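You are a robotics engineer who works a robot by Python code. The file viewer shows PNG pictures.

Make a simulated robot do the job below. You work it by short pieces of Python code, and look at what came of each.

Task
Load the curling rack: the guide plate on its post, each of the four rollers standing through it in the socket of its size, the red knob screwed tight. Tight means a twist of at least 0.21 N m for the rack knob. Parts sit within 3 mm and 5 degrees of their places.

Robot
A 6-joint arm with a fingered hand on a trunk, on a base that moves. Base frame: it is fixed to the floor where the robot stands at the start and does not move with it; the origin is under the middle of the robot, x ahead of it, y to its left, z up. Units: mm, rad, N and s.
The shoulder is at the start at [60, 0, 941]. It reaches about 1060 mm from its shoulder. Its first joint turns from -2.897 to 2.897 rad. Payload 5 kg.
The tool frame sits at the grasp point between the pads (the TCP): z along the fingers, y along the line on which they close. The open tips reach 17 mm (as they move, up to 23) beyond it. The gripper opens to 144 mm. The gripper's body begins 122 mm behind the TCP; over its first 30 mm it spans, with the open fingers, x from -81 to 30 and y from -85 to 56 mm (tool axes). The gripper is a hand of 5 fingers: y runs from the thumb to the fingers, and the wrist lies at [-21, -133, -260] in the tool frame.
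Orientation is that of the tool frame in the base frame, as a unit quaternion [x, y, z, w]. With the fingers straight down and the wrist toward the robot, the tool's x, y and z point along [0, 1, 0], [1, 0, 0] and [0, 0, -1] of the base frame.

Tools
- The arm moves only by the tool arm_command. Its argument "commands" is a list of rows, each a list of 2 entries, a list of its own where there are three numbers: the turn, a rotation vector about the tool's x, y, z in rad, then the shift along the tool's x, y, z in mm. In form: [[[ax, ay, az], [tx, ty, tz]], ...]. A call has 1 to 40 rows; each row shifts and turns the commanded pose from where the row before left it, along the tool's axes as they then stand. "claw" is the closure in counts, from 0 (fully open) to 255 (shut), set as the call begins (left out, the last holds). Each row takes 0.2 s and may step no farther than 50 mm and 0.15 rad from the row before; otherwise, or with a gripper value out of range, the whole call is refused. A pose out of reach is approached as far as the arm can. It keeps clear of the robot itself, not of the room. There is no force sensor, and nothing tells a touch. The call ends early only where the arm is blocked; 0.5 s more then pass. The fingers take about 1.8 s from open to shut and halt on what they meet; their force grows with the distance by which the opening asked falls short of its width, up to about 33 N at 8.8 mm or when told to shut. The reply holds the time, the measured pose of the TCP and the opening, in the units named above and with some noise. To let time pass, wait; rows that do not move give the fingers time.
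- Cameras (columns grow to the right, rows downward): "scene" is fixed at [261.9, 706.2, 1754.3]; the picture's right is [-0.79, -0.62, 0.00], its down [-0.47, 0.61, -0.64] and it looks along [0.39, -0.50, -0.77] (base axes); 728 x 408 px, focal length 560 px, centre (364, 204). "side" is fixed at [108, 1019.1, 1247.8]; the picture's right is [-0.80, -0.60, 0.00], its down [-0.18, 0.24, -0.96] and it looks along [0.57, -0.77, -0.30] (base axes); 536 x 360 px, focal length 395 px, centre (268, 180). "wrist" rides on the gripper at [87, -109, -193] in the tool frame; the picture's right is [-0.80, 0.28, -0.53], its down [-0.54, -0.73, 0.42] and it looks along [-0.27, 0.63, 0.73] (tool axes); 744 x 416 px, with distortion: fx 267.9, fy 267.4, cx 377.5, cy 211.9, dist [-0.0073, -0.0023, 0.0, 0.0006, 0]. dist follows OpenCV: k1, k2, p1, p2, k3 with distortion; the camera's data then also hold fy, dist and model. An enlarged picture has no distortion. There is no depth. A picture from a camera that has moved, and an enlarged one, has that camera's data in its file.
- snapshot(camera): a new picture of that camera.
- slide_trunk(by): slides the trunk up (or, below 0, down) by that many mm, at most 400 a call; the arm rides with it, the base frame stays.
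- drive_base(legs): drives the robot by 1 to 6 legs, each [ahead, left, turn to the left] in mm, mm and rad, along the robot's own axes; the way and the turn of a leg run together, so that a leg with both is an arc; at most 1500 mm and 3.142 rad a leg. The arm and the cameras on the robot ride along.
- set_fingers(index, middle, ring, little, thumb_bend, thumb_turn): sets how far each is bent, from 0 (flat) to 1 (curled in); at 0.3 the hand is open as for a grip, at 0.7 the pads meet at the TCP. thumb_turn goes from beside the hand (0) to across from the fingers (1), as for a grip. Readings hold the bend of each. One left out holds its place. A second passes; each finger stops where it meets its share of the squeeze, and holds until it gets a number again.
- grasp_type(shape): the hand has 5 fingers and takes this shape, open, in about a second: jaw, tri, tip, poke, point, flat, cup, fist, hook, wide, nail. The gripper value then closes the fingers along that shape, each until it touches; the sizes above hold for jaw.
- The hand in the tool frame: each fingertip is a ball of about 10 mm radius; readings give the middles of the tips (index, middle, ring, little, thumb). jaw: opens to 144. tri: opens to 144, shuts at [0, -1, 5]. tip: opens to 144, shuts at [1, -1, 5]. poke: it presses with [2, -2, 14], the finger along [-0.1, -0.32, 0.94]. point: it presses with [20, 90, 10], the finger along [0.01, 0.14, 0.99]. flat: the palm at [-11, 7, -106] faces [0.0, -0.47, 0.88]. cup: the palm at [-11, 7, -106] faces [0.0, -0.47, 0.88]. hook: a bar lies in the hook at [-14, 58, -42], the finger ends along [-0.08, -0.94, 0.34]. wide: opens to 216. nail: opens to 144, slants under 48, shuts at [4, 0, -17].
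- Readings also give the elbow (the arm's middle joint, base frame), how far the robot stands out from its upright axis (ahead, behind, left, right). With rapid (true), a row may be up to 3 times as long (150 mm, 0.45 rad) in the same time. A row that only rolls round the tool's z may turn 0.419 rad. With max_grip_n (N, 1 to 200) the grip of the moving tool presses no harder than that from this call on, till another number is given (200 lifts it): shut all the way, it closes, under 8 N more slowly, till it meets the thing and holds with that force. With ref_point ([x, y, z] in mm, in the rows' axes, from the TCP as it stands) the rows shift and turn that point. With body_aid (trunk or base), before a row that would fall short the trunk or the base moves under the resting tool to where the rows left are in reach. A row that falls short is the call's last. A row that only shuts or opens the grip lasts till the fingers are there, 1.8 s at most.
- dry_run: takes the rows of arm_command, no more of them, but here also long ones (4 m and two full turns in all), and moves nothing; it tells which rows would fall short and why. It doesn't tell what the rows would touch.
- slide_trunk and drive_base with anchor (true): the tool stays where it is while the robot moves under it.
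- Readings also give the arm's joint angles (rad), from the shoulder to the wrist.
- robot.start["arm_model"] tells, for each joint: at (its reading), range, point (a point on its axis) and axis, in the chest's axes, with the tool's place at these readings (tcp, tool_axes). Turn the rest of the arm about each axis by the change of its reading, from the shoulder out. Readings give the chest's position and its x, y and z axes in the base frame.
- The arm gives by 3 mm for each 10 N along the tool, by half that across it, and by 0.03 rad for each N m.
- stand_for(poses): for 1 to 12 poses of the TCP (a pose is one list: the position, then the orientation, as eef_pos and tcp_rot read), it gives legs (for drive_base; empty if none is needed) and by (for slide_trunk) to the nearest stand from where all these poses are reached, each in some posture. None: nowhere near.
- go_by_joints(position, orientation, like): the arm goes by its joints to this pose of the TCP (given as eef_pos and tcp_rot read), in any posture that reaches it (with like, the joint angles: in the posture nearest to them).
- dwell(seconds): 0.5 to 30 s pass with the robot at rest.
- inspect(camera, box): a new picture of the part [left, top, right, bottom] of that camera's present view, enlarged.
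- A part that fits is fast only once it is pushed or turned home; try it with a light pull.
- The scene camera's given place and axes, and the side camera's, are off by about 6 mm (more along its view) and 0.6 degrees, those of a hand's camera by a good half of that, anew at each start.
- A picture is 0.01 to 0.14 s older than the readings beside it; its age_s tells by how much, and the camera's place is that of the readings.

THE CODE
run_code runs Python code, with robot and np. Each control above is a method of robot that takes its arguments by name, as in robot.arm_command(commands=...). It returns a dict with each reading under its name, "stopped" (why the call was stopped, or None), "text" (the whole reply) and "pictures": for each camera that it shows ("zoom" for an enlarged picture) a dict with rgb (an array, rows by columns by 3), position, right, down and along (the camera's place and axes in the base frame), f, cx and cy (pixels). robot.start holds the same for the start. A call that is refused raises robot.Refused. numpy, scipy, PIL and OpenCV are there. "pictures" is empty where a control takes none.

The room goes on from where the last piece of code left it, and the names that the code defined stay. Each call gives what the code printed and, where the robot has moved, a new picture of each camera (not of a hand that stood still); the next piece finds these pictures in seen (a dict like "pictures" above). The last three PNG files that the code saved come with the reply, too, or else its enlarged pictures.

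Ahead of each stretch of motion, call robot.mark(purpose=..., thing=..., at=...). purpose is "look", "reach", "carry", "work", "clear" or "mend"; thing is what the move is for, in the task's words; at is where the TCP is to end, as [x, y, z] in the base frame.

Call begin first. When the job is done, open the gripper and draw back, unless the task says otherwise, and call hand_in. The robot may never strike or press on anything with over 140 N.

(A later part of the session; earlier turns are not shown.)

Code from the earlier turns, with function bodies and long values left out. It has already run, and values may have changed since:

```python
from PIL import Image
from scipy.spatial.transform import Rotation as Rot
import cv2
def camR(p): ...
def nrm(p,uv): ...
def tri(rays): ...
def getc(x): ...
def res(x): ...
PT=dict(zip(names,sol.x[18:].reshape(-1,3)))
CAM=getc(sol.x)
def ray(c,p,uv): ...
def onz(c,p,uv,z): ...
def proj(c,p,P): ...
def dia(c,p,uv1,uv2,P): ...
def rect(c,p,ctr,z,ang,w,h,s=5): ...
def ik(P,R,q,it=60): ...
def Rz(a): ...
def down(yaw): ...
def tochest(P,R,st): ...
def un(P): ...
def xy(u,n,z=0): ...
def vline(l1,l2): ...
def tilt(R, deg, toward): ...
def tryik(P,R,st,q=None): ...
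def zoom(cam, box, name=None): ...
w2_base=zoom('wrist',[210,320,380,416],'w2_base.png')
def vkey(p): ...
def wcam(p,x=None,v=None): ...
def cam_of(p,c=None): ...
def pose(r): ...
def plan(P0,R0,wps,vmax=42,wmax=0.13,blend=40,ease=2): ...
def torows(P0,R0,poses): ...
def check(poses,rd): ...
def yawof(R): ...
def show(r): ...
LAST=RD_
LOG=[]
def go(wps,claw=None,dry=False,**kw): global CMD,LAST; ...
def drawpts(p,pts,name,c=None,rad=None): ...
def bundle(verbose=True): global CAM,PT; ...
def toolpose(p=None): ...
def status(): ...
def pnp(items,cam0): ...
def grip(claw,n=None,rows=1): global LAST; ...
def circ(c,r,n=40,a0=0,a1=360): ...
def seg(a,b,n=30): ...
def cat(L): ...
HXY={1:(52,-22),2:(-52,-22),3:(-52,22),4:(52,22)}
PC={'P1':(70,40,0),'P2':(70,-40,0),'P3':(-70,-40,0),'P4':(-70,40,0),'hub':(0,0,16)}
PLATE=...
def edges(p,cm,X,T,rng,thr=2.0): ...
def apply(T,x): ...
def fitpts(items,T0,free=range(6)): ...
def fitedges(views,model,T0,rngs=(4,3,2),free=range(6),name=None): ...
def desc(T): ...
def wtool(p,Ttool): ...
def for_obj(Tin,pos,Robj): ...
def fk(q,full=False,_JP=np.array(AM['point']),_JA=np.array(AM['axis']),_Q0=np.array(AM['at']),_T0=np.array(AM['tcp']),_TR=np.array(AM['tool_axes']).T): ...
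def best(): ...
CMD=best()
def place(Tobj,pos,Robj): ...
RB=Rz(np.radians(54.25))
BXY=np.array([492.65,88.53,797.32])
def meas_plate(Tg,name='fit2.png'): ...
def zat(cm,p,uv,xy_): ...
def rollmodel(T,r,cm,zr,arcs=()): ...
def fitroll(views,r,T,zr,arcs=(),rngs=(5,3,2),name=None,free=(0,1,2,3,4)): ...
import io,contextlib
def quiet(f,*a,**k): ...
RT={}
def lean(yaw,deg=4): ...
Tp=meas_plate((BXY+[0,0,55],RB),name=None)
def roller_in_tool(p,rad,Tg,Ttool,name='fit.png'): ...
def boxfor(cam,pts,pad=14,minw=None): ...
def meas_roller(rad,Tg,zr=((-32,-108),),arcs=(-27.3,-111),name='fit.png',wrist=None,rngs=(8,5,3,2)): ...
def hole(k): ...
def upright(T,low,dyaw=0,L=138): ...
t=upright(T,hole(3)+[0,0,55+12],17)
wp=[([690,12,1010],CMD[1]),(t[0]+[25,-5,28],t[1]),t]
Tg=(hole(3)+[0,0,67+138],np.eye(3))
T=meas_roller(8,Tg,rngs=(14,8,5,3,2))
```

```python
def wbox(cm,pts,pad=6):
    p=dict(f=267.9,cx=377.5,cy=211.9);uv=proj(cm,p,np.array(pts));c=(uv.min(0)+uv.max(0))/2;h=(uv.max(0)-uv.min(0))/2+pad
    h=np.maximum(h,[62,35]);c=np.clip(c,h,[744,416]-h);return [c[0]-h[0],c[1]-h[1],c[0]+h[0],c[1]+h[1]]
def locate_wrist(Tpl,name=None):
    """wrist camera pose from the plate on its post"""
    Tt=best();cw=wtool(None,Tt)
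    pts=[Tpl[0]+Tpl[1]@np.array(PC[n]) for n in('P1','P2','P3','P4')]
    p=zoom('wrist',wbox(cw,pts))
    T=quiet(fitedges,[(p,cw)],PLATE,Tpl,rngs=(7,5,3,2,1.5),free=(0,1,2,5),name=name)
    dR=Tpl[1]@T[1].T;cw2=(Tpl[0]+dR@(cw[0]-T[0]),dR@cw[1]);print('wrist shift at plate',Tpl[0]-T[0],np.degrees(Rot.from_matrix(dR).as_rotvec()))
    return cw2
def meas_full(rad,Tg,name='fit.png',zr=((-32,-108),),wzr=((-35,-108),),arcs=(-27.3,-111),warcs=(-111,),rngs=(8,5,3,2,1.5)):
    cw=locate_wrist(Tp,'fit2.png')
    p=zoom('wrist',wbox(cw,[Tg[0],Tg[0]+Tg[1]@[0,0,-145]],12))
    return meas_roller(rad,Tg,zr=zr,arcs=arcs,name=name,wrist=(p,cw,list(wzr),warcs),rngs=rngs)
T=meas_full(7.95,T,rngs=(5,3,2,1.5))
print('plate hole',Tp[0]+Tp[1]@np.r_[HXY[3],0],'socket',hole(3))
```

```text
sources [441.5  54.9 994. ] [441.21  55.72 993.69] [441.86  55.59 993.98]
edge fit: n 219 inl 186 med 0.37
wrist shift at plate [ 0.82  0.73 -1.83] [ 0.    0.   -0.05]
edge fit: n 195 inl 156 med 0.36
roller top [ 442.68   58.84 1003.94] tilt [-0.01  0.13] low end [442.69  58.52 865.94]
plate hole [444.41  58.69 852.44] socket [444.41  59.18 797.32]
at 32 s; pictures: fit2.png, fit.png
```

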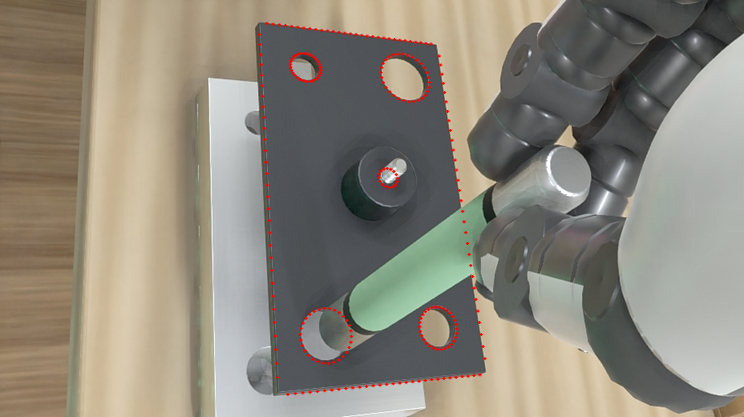

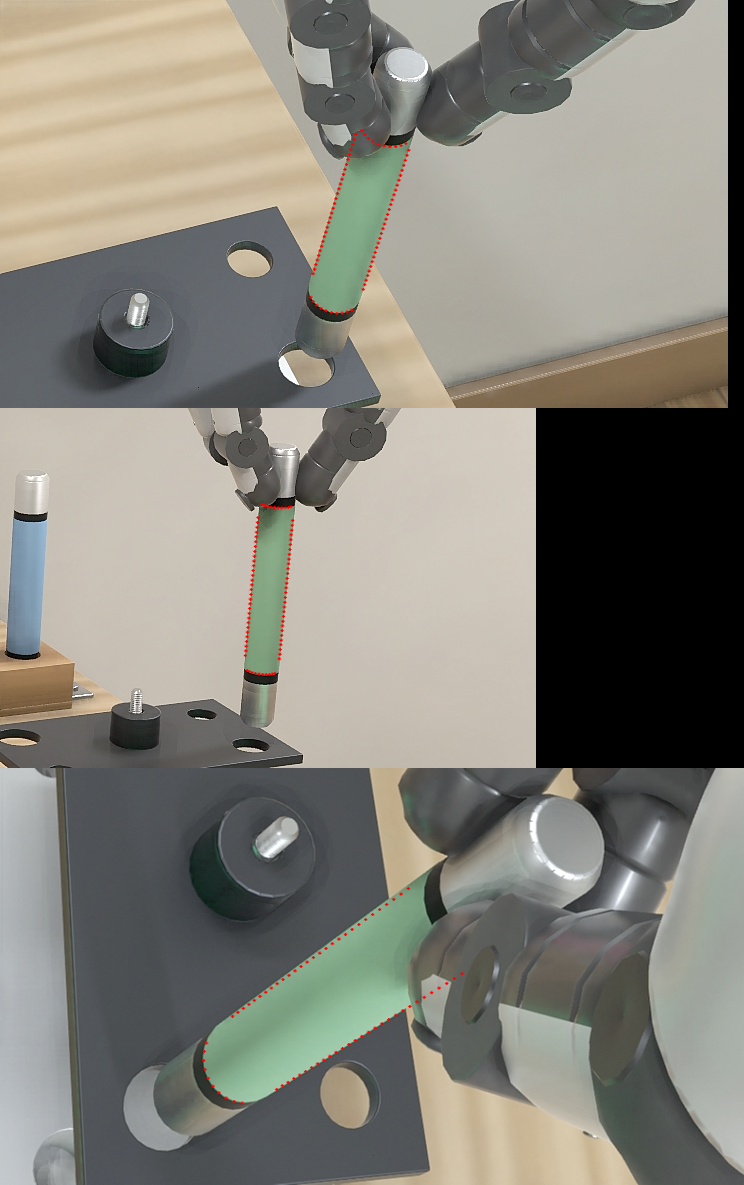

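```python
tx=np.array([444.41,59.0,0])
t1=upright(T,tx+[0,0,858]);t2=upright(T,tx+[0,0,846]);t3=upright(T,tx+[0,0,802])
def rows_to(ps,claw=None,**kw):
    global CMD,LAST
    check(ps,LAST);rows=torows(CMD[0],CMD[1],ps)
    if claw is not None: kw['claw']=int(claw)
    r=robot.arm_command(commands=rows,**kw);CMD=ps[-1];LAST=r;show(r)
    P,R=pose(r);print('  err',P-CMD[0],np.degrees(Rot.from_matrix(R@CMD[1].T).as_rotvec()))
    LOG.append((CMD,{k:v for k,v in r.items() if k!='pictures'}));return r
ps=[upright(T,tx+[0,0,z]) for z in(862,858,854,850,844,834,822,812,805,802)]
r=rows_to(ps)
T=meas_roller(7.95,(tx+[0,0,802+138],np.eye(3)),zr=((-32,-80),),arcs=(-27.3,),rngs=(6,4,3,2))
s11=zoom('side',[345,205,405,250],'s11.png')
```

```text
rows 10 ik err 0.05 max dq 0.03 q end [ 1.06 -0.32  0.    2.27  0.36  1.49 -2.21] q4 range 2.15 2.27
t 34.6 stopped None P [442.7  57.9 930.2] yaw 24.93 z [0.0866, 0.0466, -0.9951] w 3.5 q [1.063, -0.323, 0.0, 2.271, 0.356, 1.494, -2.217]
  tips [[12.8, 11.2, 6.5], [-11.9, 5.0, 5.3], [-35.3, -5.9, -92.5], [-51.3, -8.5, -100.5], [0.1, -15.1, 4.6]] bend [0.69, 0.71, 1.0, 1.0, 0.67, 1.0]
  err [-1.09  0.49  1.19] [-0.13  0.09 -0.04]
edge fit: n 91 inl 79 med 0.47
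roller top [446.09  50.08 935.05] tilt [  2.91 -10.12] low end [439.08  74.45 799.4 ]
at 35 s; pictures: scene, wrist, side, fit.png, s11.png
```

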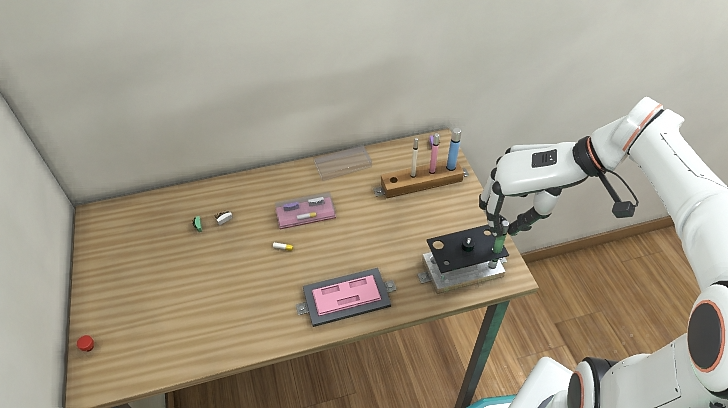

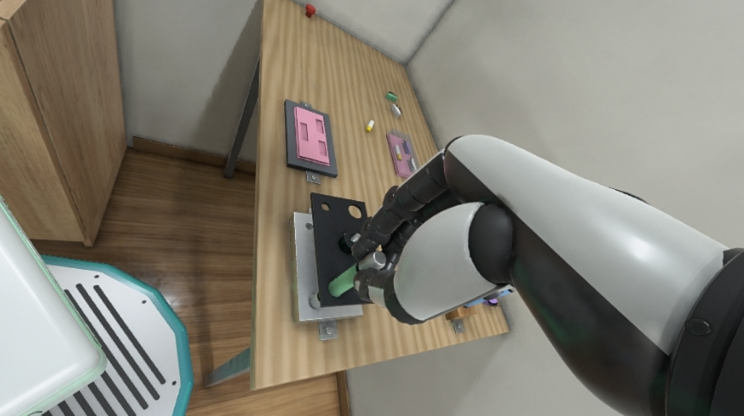

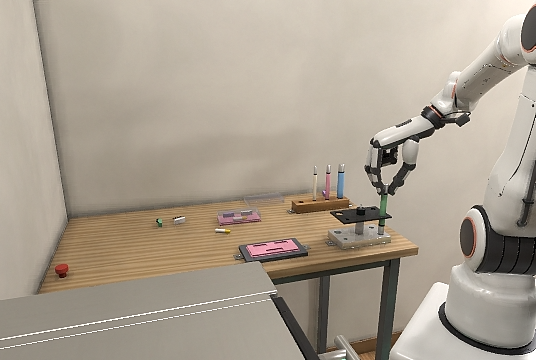

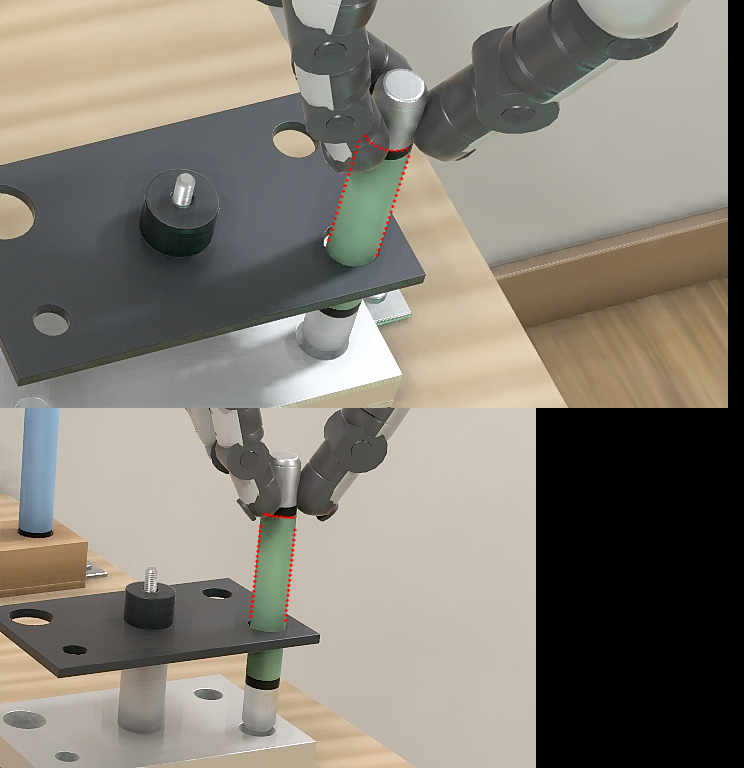

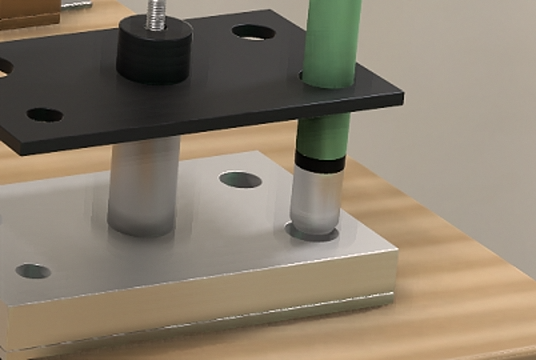

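```python
def meas_roller(rad,Tg,zr=((-32,-108),),arcs=(-22,-27.3,-111,-116.3),name='fit.png',wrist=None,rngs=(6,4,3,2,1.5),ntr=2):
    pts=[Tg[0]+[0,0,5],Tg[0]+Tg[1]@[0,0,-145]]
    V=[(zoom(c,boxfor(c,pts,6)),CAM[c]) for c in('scene','side')]
    if wrist is not None: V.append(wrist)
    T=(Tg[0].copy(),Tg[1].copy())
    with contextlib.redirect_stdout(io.StringIO()):
        if ntr: T=fitroll(V,rad,T,list(zr),arcs=arcs,rngs=rngs[:ntr],free=(0,1,2))
    T=quiet(fitroll,V,rad,T,list(zr),arcs=arcs,rngs=rngs[ntr:],name=name)
    print('roller top',T[0],'tilt',np.degrees(T[1][:2,2]),'low end',T[0]+T[1]@[0,0,-138]);return T
def meas_full(rad,Tg,name='fit.png',zr=((-32,-108),),wzr=((-35,-108),),arcs=(-22,-27.3,-111,-116.3),warcs=(-111,-116.3),rngs=(6,4,3,2,1.5),ntr=2):
    cw=locate_wrist(Tp,'fit2.png')
    p=zoom('wrist',wbox(cw,[Tg[0],Tg[0]+Tg[1]@[0,0,-145]],12))
    return meas_roller(rad,Tg,zr=zr,arcs=arcs,name=name,wrist=(p,cw,list(wzr),warcs),rngs=rngs,ntr=ntr)
Tp=meas_plate(Tp,name=None)
T=meas_full(7.95,(np.array([443.8,59,941.]),np.eye(3)),zr=((-32,-80),(-104,-134)),wzr=((-6,-20),(-30,-80)),warcs=(-22,-27.3),rngs=(4,3,2,2,1.5))
```

```text
edge fit: n 448 inl 374 med 0.45
fixed pos [492.61  88.17 852.44] yaw 54.40 tilt(x,y deg) [ 0.15 -0.14] rel [ 0.03 -0.36 55.12]
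sources [442.7  57.9 930.2] [442.48  57.99 928.68] [442.1   56.97 927.99]
edge fit: n 187 inl 153 med 0.22
wrist shift at plate [ 1.   -0.39 -2.71] [-0.   -0.    0.01]
edge fit: n 164 inl 145 med 0.35
roller top [443.16  59.69 943.37] tilt [-0.24  0.19] low end [443.74  59.23 805.37]
at 35 s; pictures: fit2.png, fit.png
```

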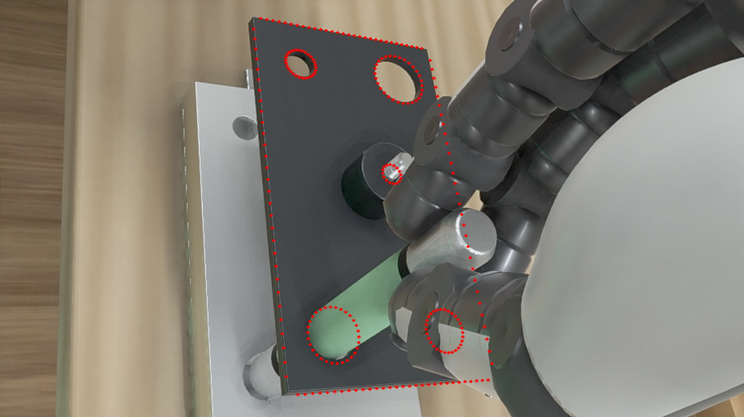

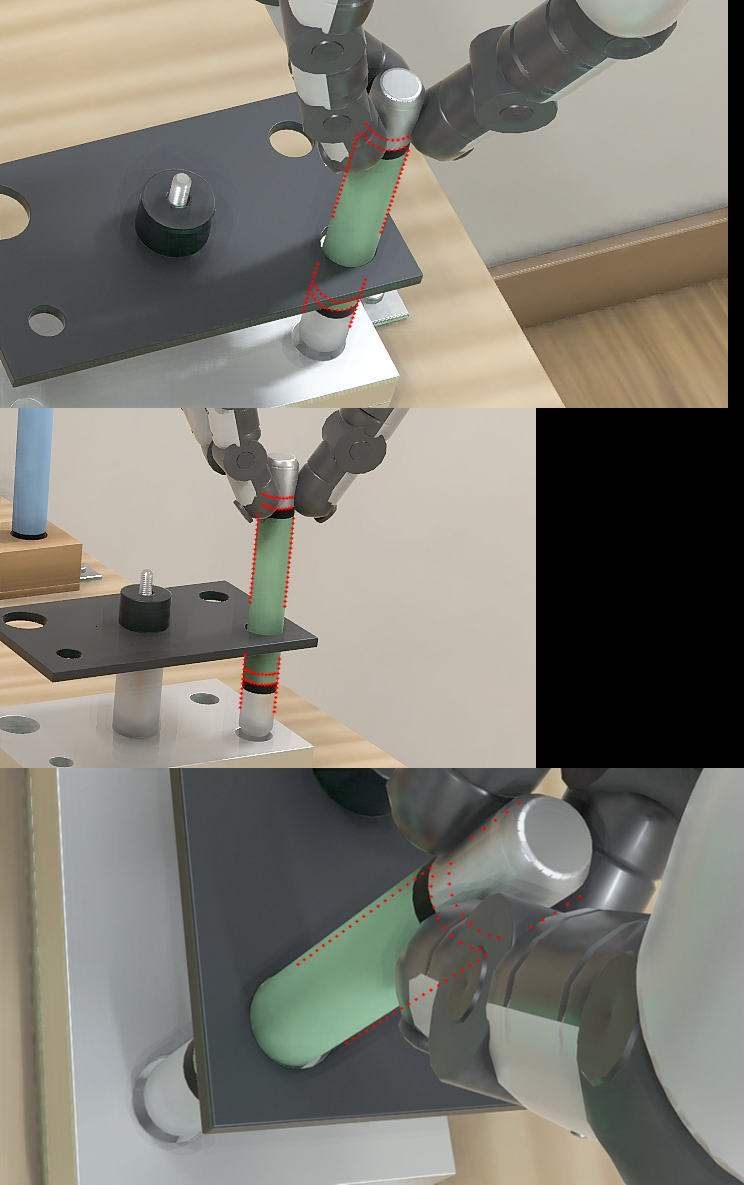

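```python
T=meas_full(7.95,(T[0]-[0,0,5.3],T[1]),zr=((-32,-80),(-104,-134)),wzr=((-6,-20),(-30,-80)),warcs=(-22,-27.3),rngs=(3,3,2,2,1.5))
# socket depth from the earlier wrist picture of the empty base
cmw=wcam(w2_base);im=w2_base['rgb'].copy()
for z,col in((-14,(255,0,0)),(-18,(0,255,0))):
    for uv in proj(cmw,w2_base,circ(np.r_[PT['H1'][:2],797.4+z],10.75,60)[0]): cv2.circle(im,tuple(np.round((uv-0.5)*8).astype(int)),4,col,-1,cv2.LINE_AA,3)
Image.fromarray(im[55:150,295:400]).resize((630,570),Image.BICUBIC).save('d.png')
```

```text
sources [442.7  57.9 930.2] [442.48  57.99 928.68] [442.1   56.97 927.99]
edge fit: n 185 inl 155 med 0.24
wrist shift at plate [ 0.99 -0.4  -2.69] [-0.   -0.   -0.01]
edge fit: n 198 inl 180 med 0.42
roller top [443.17  59.61 938.29] tilt [-0.24  0.21] low end [443.74  59.11 800.29]
at 35 s; pictures: fit2.png, fit.png, d.png
```

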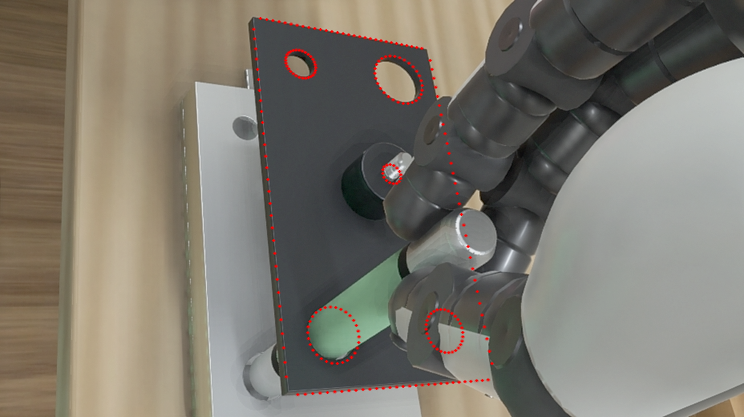

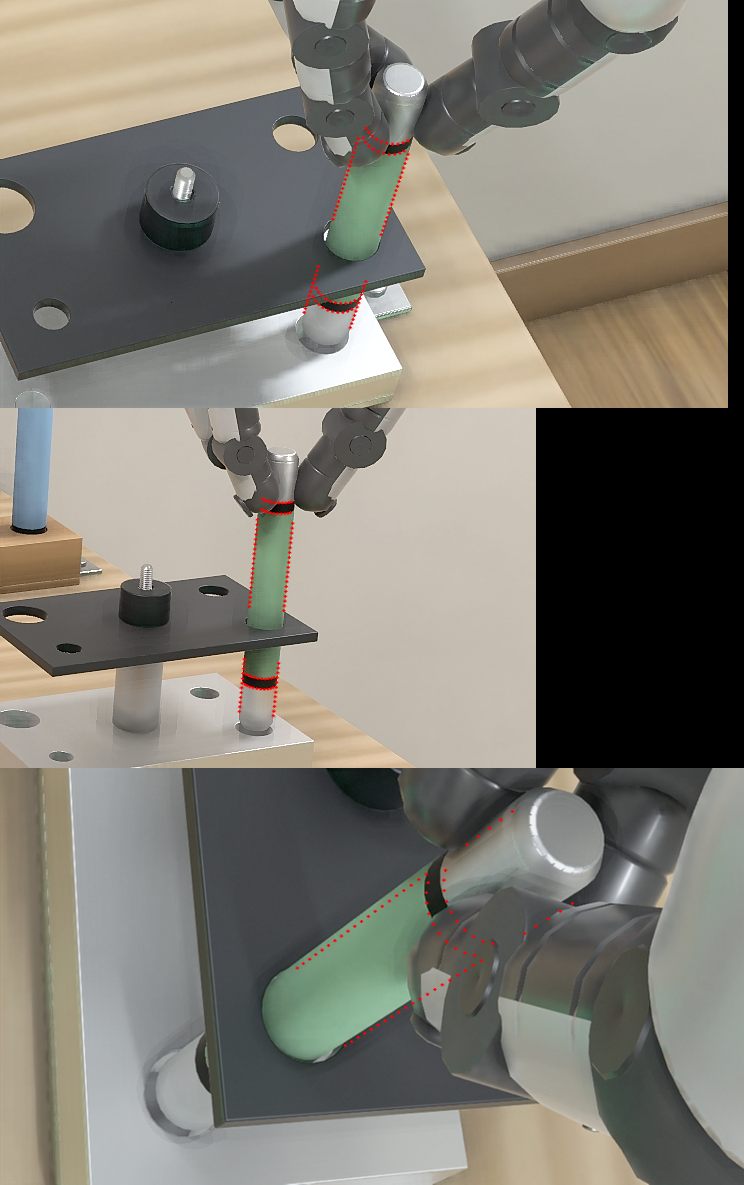

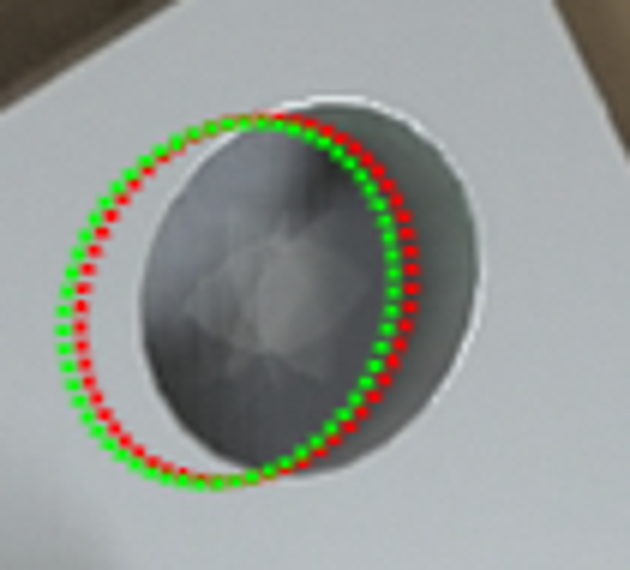

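```python
tx=np.array([444.5,59.1,0])
r=rows_to([upright(T,tx+[0,0,z]) for z in(799,796,792,787,783.5,782)])
def meas_in(rad,k,z,name='fit.png',rngs=(3,3,2,2,1.5),tg=None):
    return meas_roller(rad,tg or (np.r_[hole(k)[:2],z],np.eye(3)),zr=((-30,-62),(-88,-118)),name=name,rngs=rngs)
T=meas_in(7.95,3,920)
```

```text
rows 6 ik err 0.04 max dq 0.01 q end [ 1.06 -0.3   0.    2.29  0.39  1.45 -2.23] q4 range 2.26 2.29
t 36.1 stopped None P [443.7  56.3 912. ] yaw 24.91 z [0.081, 0.0526, -0.9953] w 3.5 q [1.058, -0.297, 0.0, 2.293, 0.382, 1.452, -2.227]
  tips [[12.8, 11.2, 6.5], [-11.9, 5.0, 5.3], [-35.3, -5.9, -92.5], [-51.3, -8.5, -100.5], [0.1, -15.1, 4.6]] bend [0.69, 0.71, 1.0, 1.0, 0.67, 1.0]
  err [-1.38 -0.63  1.29] [ 0.01  0.18 -0.02]
edge fit: n 148 inl 141 med 0.43
roller top [445.07  59.53 920.84] tilt [ 0.35 -0.01] low end [444.23  59.55 782.84]
at 36 s; pictures: scene, wrist, side, fit.png
```

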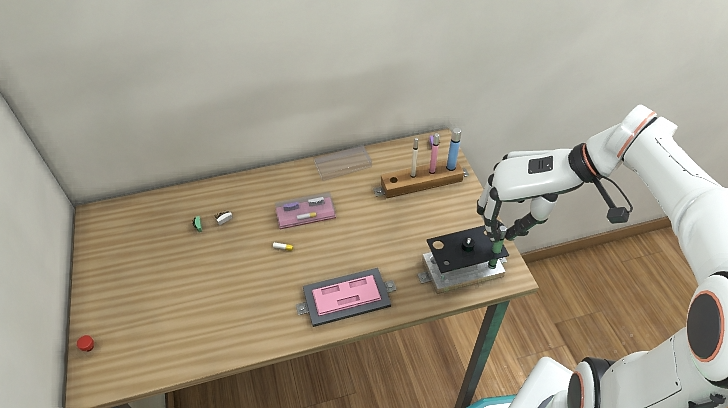

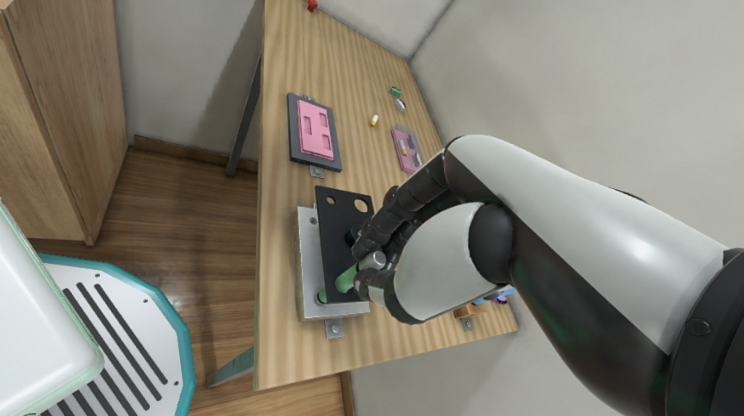

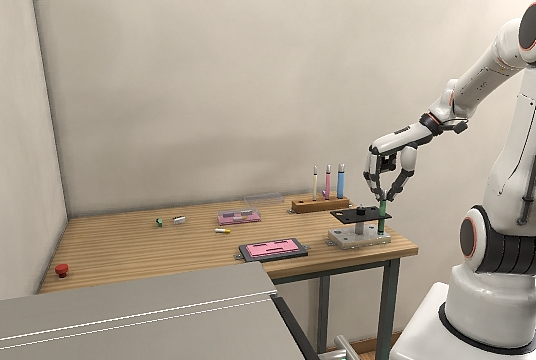

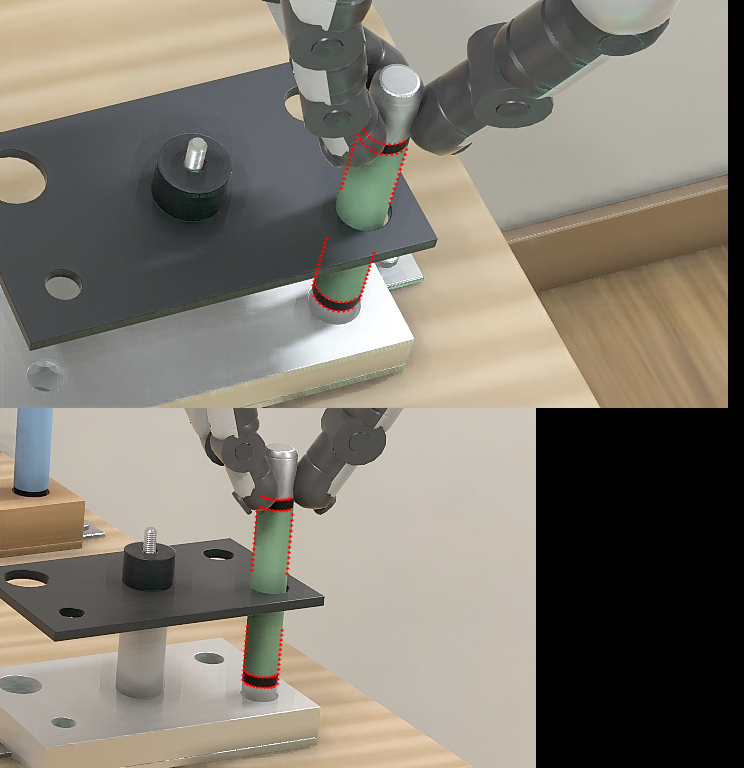

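```python
robot.mark(purpose='clear',thing='green roller',at=(CMD[0]+[0,0,50]).round(1).tolist())
grip(185)
T=meas_in(7.95,3,920.3);Tp=meas_plate(Tp,name=None)
```

```text
t 37.8 stopped None P [444.7  56.2 911. ] yaw 24.91 z [0.081, 0.0526, -0.9953] w 41.8 q [1.058, -0.297, 0.0, 2.293, 0.382, 1.45, -2.227]
  tips [[13.3, 30.1, 4.4], [-13.1, 30.3, 4.8], [-34.6, -9.7, -78.6], [-52.0, -12.0, -87.9], [-0.2, -31.7, 3.3]] bend [0.59, 0.59, 0.95, 0.96, 0.58, 1.0]
edge fit: n 167 inl 158 med 0.47
roller top [444.95  59.28 920.83] tilt [ 0.31 -0.12] low end [444.19  59.57 782.83]
edge fit: n 446 inl 375 med 0.42
fixed pos [492.6   88.2  852.44] yaw 54.16 tilt(x,y deg) [ 0.15 -0.13] rel [ 0.02 -0.33 55.13]
at 38 s; pictures: scene, wrist, side, fit.png
```

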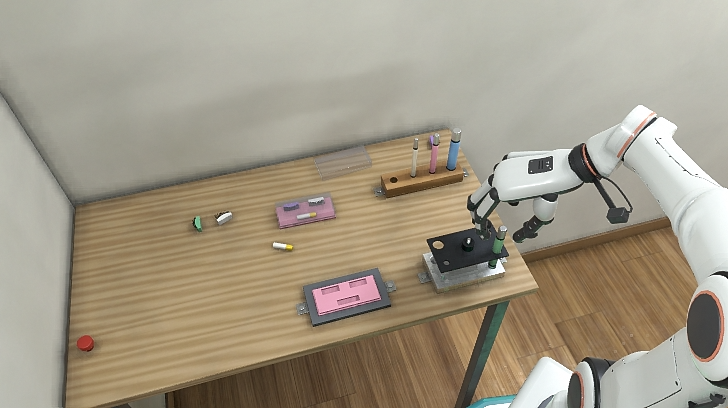

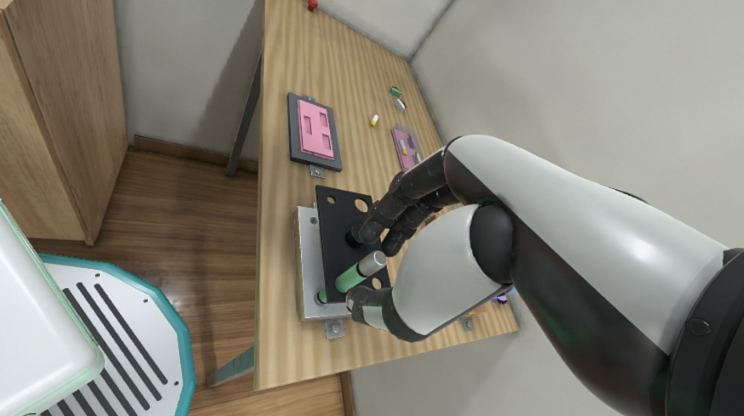

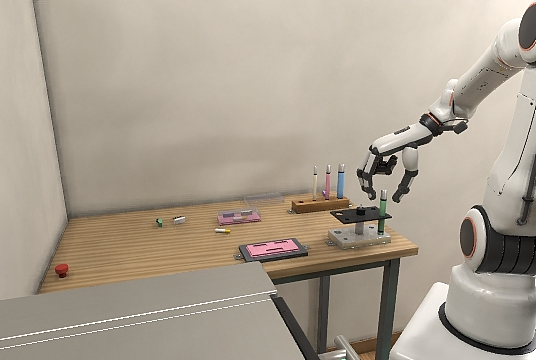

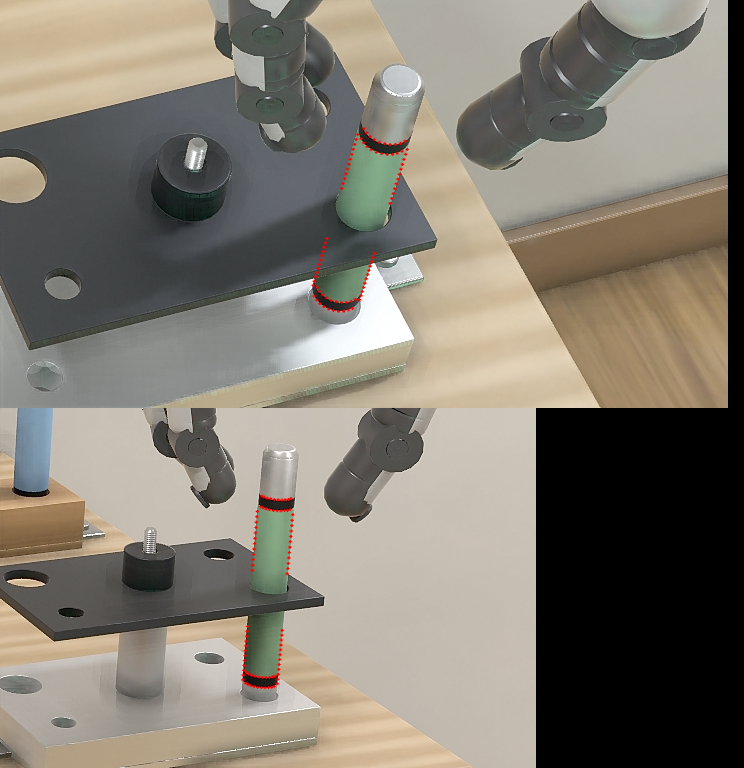

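```python
CMD=(CMD[0]+[-0.7,-0.7,0.6],CMD[1])
Rg=lean(-8);Pg=np.r_[RT['blue'][0][:2],909.5]-Rg@[0.5,3.0,5]
wp=[(CMD[0]+[0,0,55],CMD[1]),([560,-45,985],lean(5)),(Pg+[0,0,60],Rg),(Pg,Rg)]
robot.mark(purpose='reach',thing='blue roller',at=Pg.round(1).tolist())
r=go(wp,vmax=34,blend=22,ease=3)
CM=best()
w8=zoom('wrist',[300,215,424,325],'w8.png');sc8=zoom('scene',[395,105,516,185],'sc8.png');s8=zoom('side',[295,145,385,205],'s8.png')
tips=[CM[0]+CM[1]@np.array(t) for t in np.array(LAST['fingertips'])[[0,1,4]]]
drawpts(sc8,tips,'sc8.png',rad=9);drawpts(s8,tips,'s8.png',rad=9)
T=roller_in_tool(w8,9.95,RT['blue'],CM,name='w8.png')
```

```text
rows 15 ik err 0.01 max dq 0.12 q end [ 0.81  0.18  0.    1.77  0.46  0.83 -1.31] q4 range 1.69 2.28
t 42.0 stopped None P [ 648.7 -110.4  914.3] yaw -7.95 z [0.0686, -0.0119, -0.9976] w 41.7 q [0.808, 0.178, 0.0, 1.773, 0.459, 0.829, -1.307]
  tips [[13.3, 30.1, 4.4], [-13.1, 30.3, 4.8], [-34.6, -9.7, -78.6], [-51.2, -12.2, -87.7], [-0.2, -31.7, 3.3]] bend [0.59, 0.59, 0.95, 0.96, 0.58, 1.0]
  err [0.05 1.25 0.02] [-0.13  0.03  0.04]
sources [ 648.7 -110.4  914.3] [ 648.95 -109.42  913.79] [ 648.36 -111.37  915.25]
edge fit: n 104 inl 85 med 0.32
roller seen from tool pos [ 650.29 -108.44  926.13] yaw 0.00 tilt(x,y deg) [ 0.2  -0.07] diff [-1.74  3.17  4.18] grip point in tool [1.96 1.21 1.24]
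at 42 s; pictures: scene, wrist, side, sc8.png, s8.png, w8.png
```

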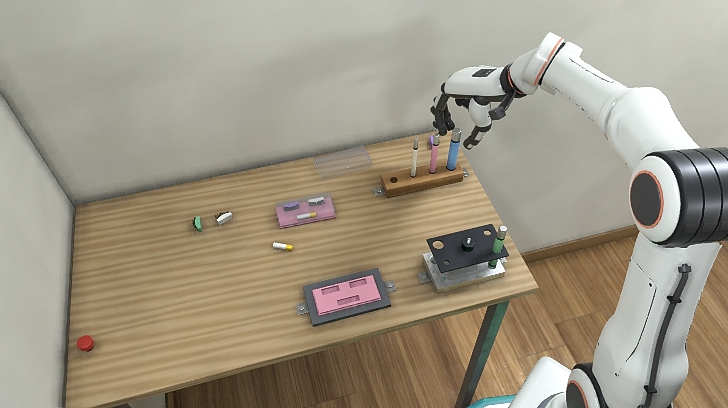

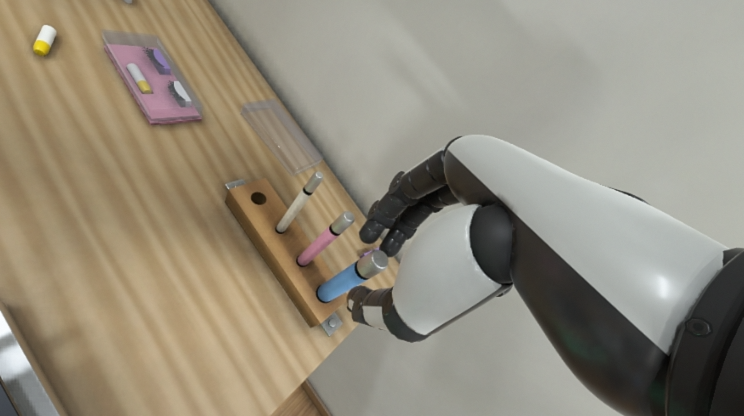

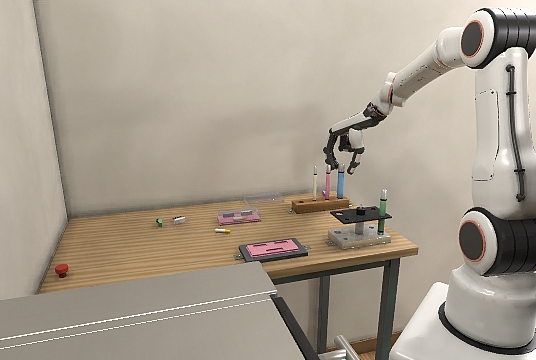

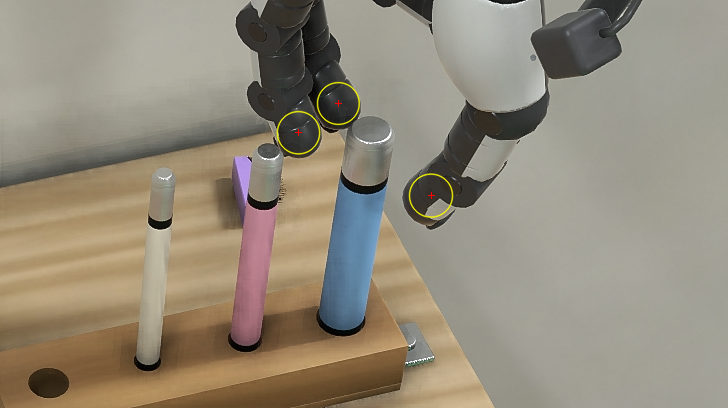

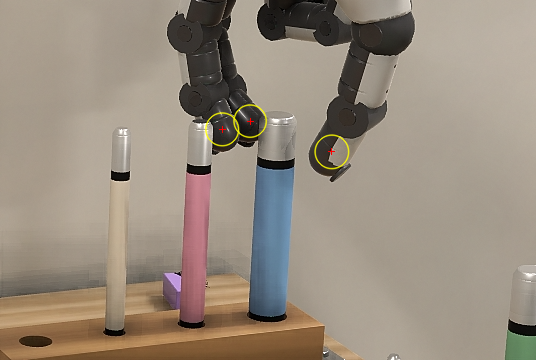

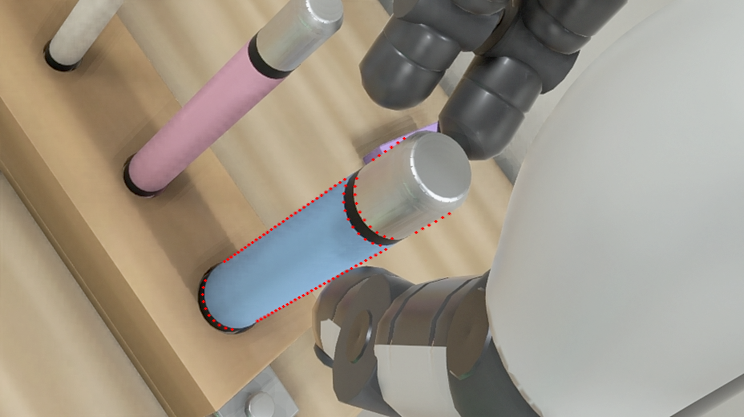

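```python
grip(255,18)
T=meas_roller(9.95,RT['blue'],arcs=(-22,-27.3,-111),name=None)
print(LAST['grip_width'])
if LAST['grip_width']>4 and np.abs(np.degrees(T[1][:2,2])).max()<2:
    robot.mark(purpose='carry',thing='blue roller',at=(hole(1)+[0,0,114]).round(1).tolist())
    d=np.r_[(RT['blue'][0]-T[0])[:2]*0.6,55]
    r=go([(CMD[0]+d,CMD[1])],vmax=16,ease=2)
    T=meas_roller(9.95,(T[0]+d,T[1]),rngs=(6,8,5,3,2),ntr=1)
```

```text
t 44.1 stopped None P [ 648.9 -110.6  913.9] yaw -7.95 z [0.0686, -0.0119, -0.9976] w 11.9 q [0.808, 0.18, 0.0, 1.773, 0.459, 0.829, -1.307]
  tips [[13.1, 12.8, 4.6], [-12.7, 13.5, 4.9], [-35.5, -10.2, -86.5], [-51.1, -9.6, -93.6], [1.4, -16.7, 3.2]] bend [0.69, 0.69, 0.98, 0.99, 0.66, 1.0]
edge fit: n 171 inl 113 med 0.56
roller top [ 651.9  -113.08  921.72] tilt [ 0.67 -1.04] low end [ 650.29 -110.57  783.75]
11.9
rows 6 ik err 0.03 max dq 0.03 q end [ 0.81  0.15  0.    1.68  0.35  0.95 -1.23] q4 range 1.68 1.76
t 45.8 stopped None P [ 649.2 -111.7  969.1] yaw -7.95 z [0.0686, -0.0119, -0.9976] w 10.6 q [0.808, 0.145, 0.0, 1.679, 0.344, 0.951, -1.234]
  tips [[13.1, 12.0, 5.1], [-12.7, 13.5, 4.9], [-35.8, -5.7, -93.4], [-53.5, -8.1, -100.3], [1.4, -16.7, 3.2]] bend [0.69, 0.69, 1.0, 1.0, 0.66, 1.0]
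  err [ 0.46 -0.93 -0.18] [-0.13  0.03  0.04]
edge fit: n 194 inl 158 med 0.5
roller top [ 651.48 -112.84  976.86] tilt [ 0.28 -1.03] low end [ 650.81 -110.37  838.88]
at 46 s; pictures: scene, wrist, side, fit.png
```

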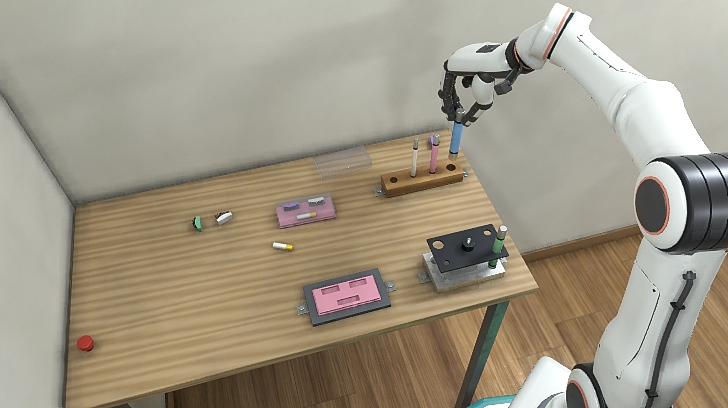

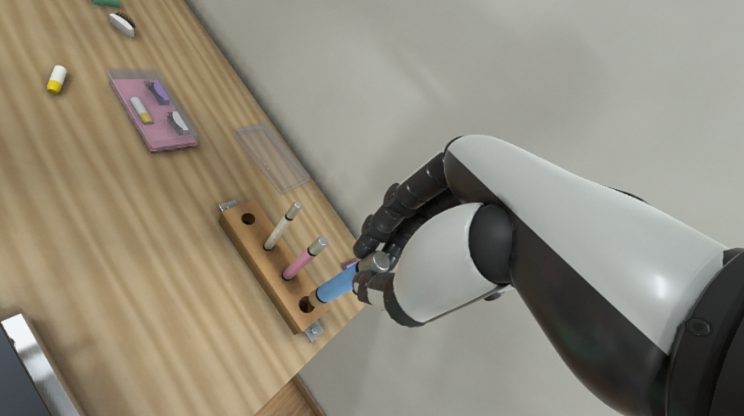

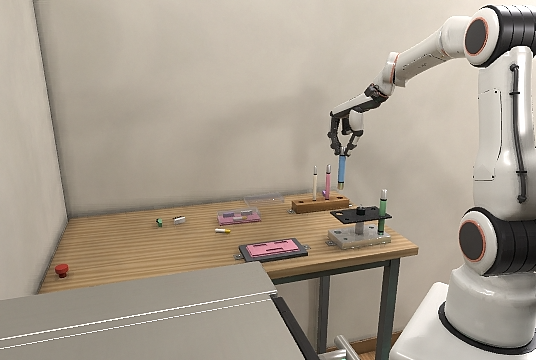

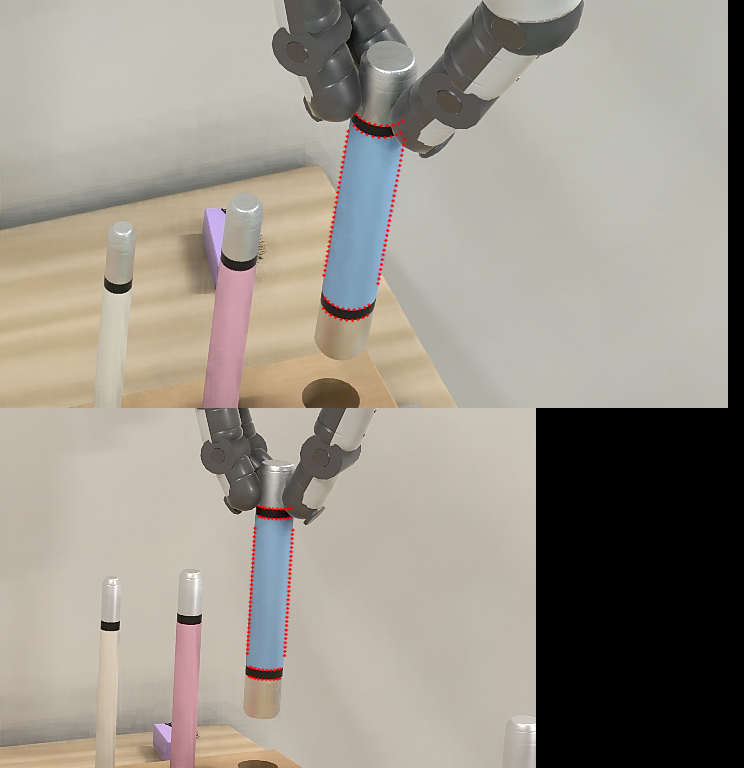

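```python
T=(T[0],T[1])
t=upright(T,hole(1)+[0,0,55+12],25);print(t[0])
wp=[([622,-80,1005],Rz(np.radians(5))@CMD[1]),(t[0]+[12,-25,22],t[1]),t]
r=go(wp,vmax=30,blend=30,ease=2)
Tg=(hole(1)+[0,0,67+138],np.eye(3))
T=meas_full(9.95,Tg,rngs=(7,5,4,3,2,1.5))
print('plate hole',Tp[0]+Tp[1]@np.r_[HXY[1],0],'socket',hole(1))
```

```text
[537.61 118.5  994.69]
rows 12 ik err 0.0 max dq 0.06 q end [ 0.67 -0.4   0.    2.16  0.35  1.21 -1.57] q4 range 1.68 2.16
t 49.3 stopped None P [537.6 119.5 993. ] yaw 17.05 z [0.0763, 0.0057, -0.9971] w 11.4 q [0.667, -0.394, 0.0, 2.155, 0.347, 1.206, -1.56]
  tips [[13.1, 12.0, 5.1], [-12.7, 13.5, 4.9], [-35.8, -5.7, -93.4], [-53.5, -8.1, -100.3], [0.2, -16.5, 2.8]] bend [0.69, 0.69, 1.0, 1.0, 0.66, 1.0]
  err [-0.01  1.   -1.69] [-0.03  0.13 -0.02]
sources [537.6 119.5 993. ] [538.95 119.81 993.27] [537.72 118.14 993.48]
edge fit: n 173 inl 134 med 0.61
wrist shift at plate [ 0.13 -0.84 -0.68] [0.   0.   0.05]
edge fit: n 240 inl 188 med 0.42
roller top [ 540.82  119.1  1002.31] tilt [0.04 0.13] low end [540.73 118.79 864.31]
plate hole [540.88 117.48 852.38] socket [540.89 117.88 797.32]
at 49 s; pictures: scene, wrist, side, fit2.png, fit.png
```

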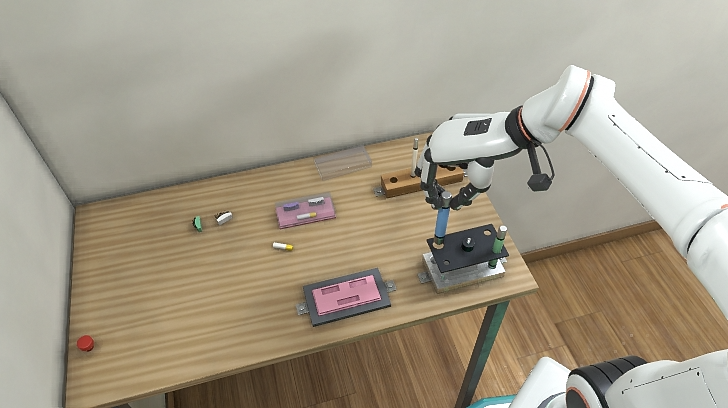

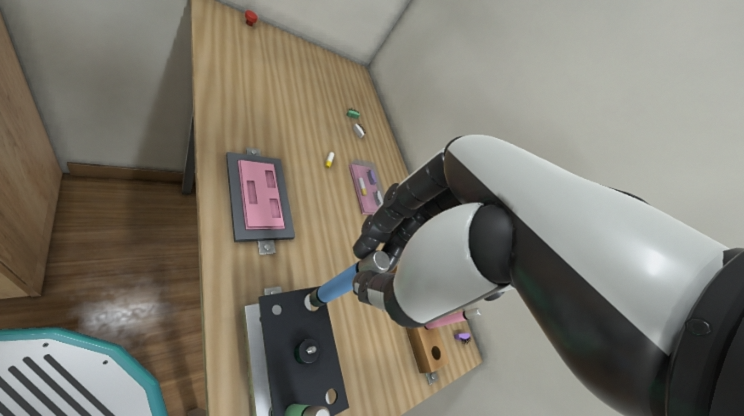

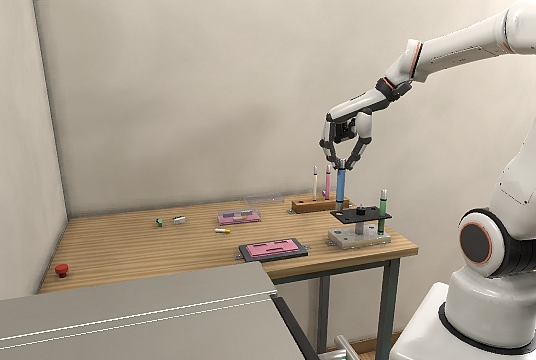

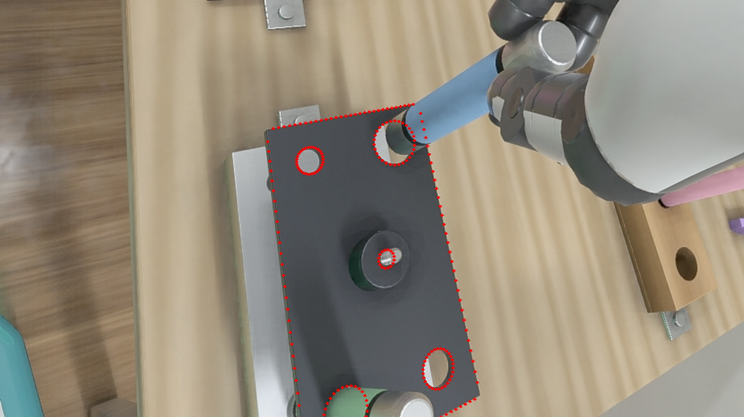

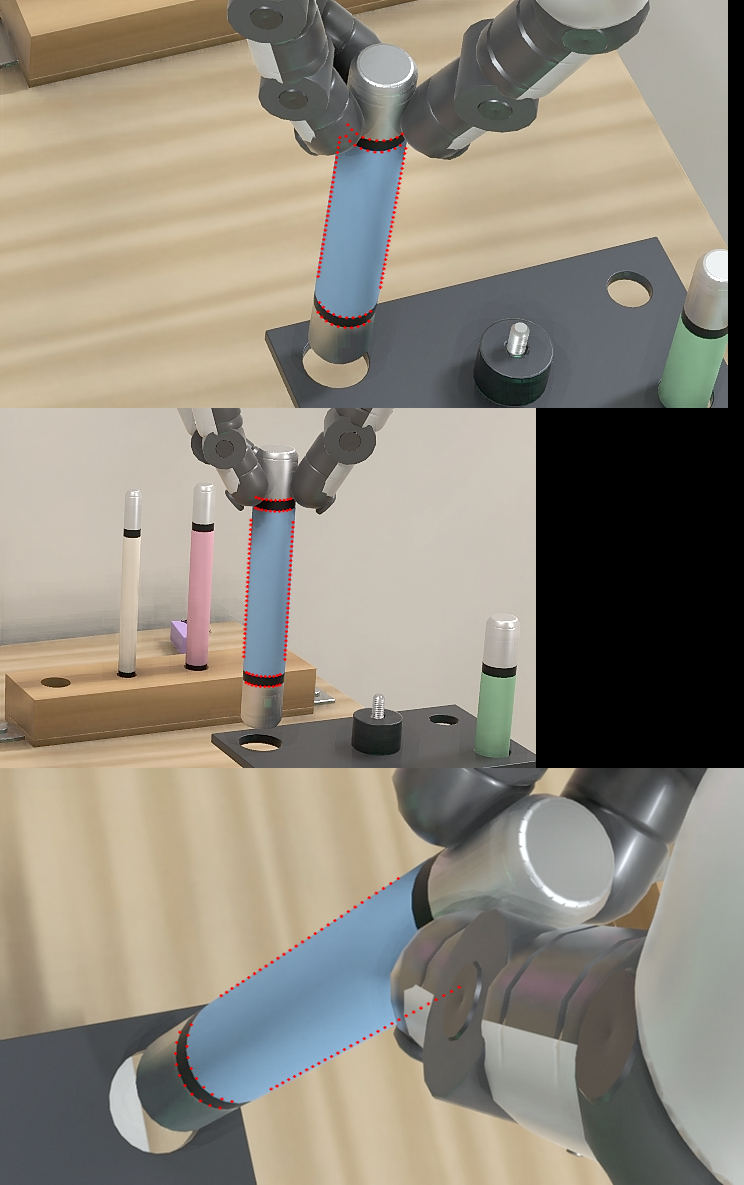

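```python
tx=np.array([540.95,117.65,0])
r=rows_to([upright(T,tx+[0,0,z]) for z in(861,858,854,850,844,834,822,812,805,802)])
Tp=meas_plate(Tp,name=None)
T=meas_full(9.95,(tx+[0,0,939.3],np.eye(3)),zr=((-32,-80),(-104,-134)),wzr=((-6,-20),(-30,-80)),warcs=(-22,-27.3),rngs=(4,3,2,2,1.5))
print('plate hole',Tp[0]+Tp[1]@np.r_[HXY[1],0],'socket',hole(1))
```

```text
rows 10 ik err 0.03 max dq 0.03 q end [ 0.67 -0.36  0.    2.28  0.47  1.06 -1.65] q4 range 2.16 2.28
t 51.6 stopped None P [537.8 117.4 932. ] yaw 17.05 z [0.0747, 0.0069, -0.9972] w 11.2 q [0.67, -0.358, 0.0, 2.279, 0.466, 1.061, -1.648]
  tips [[13.1, 12.0, 5.1], [-12.7, 13.5, 4.9], [-35.8, -5.7, -93.4], [-53.5, -8.1, -100.3], [-1.2, -17.0, 3.9]] bend [0.69, 0.69, 1.0, 1.0, 0.66, 1.0]
  err [ 0.05  0.34 -0.38] [-0.09  0.26 -0.01]
edge fit: n 446 inl 391 med 0.36
fixed pos [492.59  88.19 852.49] yaw 54.11 tilt(x,y deg) [ 0.09 -0.13] rel [ 0.   -0.34 55.17]
sources [537.8 117.4 932. ] [537.49 117.8  931.16] [537.82 116.35 931.78]
edge fit: n 186 inl 145 med 0.44
wrist shift at plate [-0.28 -0.24 -0.85] [ 0.   -0.   -0.09]
edge fit: n 197 inl 165 med 0.33
roller top [539.9  116.98 939.99] tilt [-0.58 -0.27] low end [541.3  117.63 802.  ]
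plate hole [540.9  117.42 852.49] socket [540.89 117.88 797.32]
at 52 s; pictures: scene, wrist, side, fit2.png, fit.png
```

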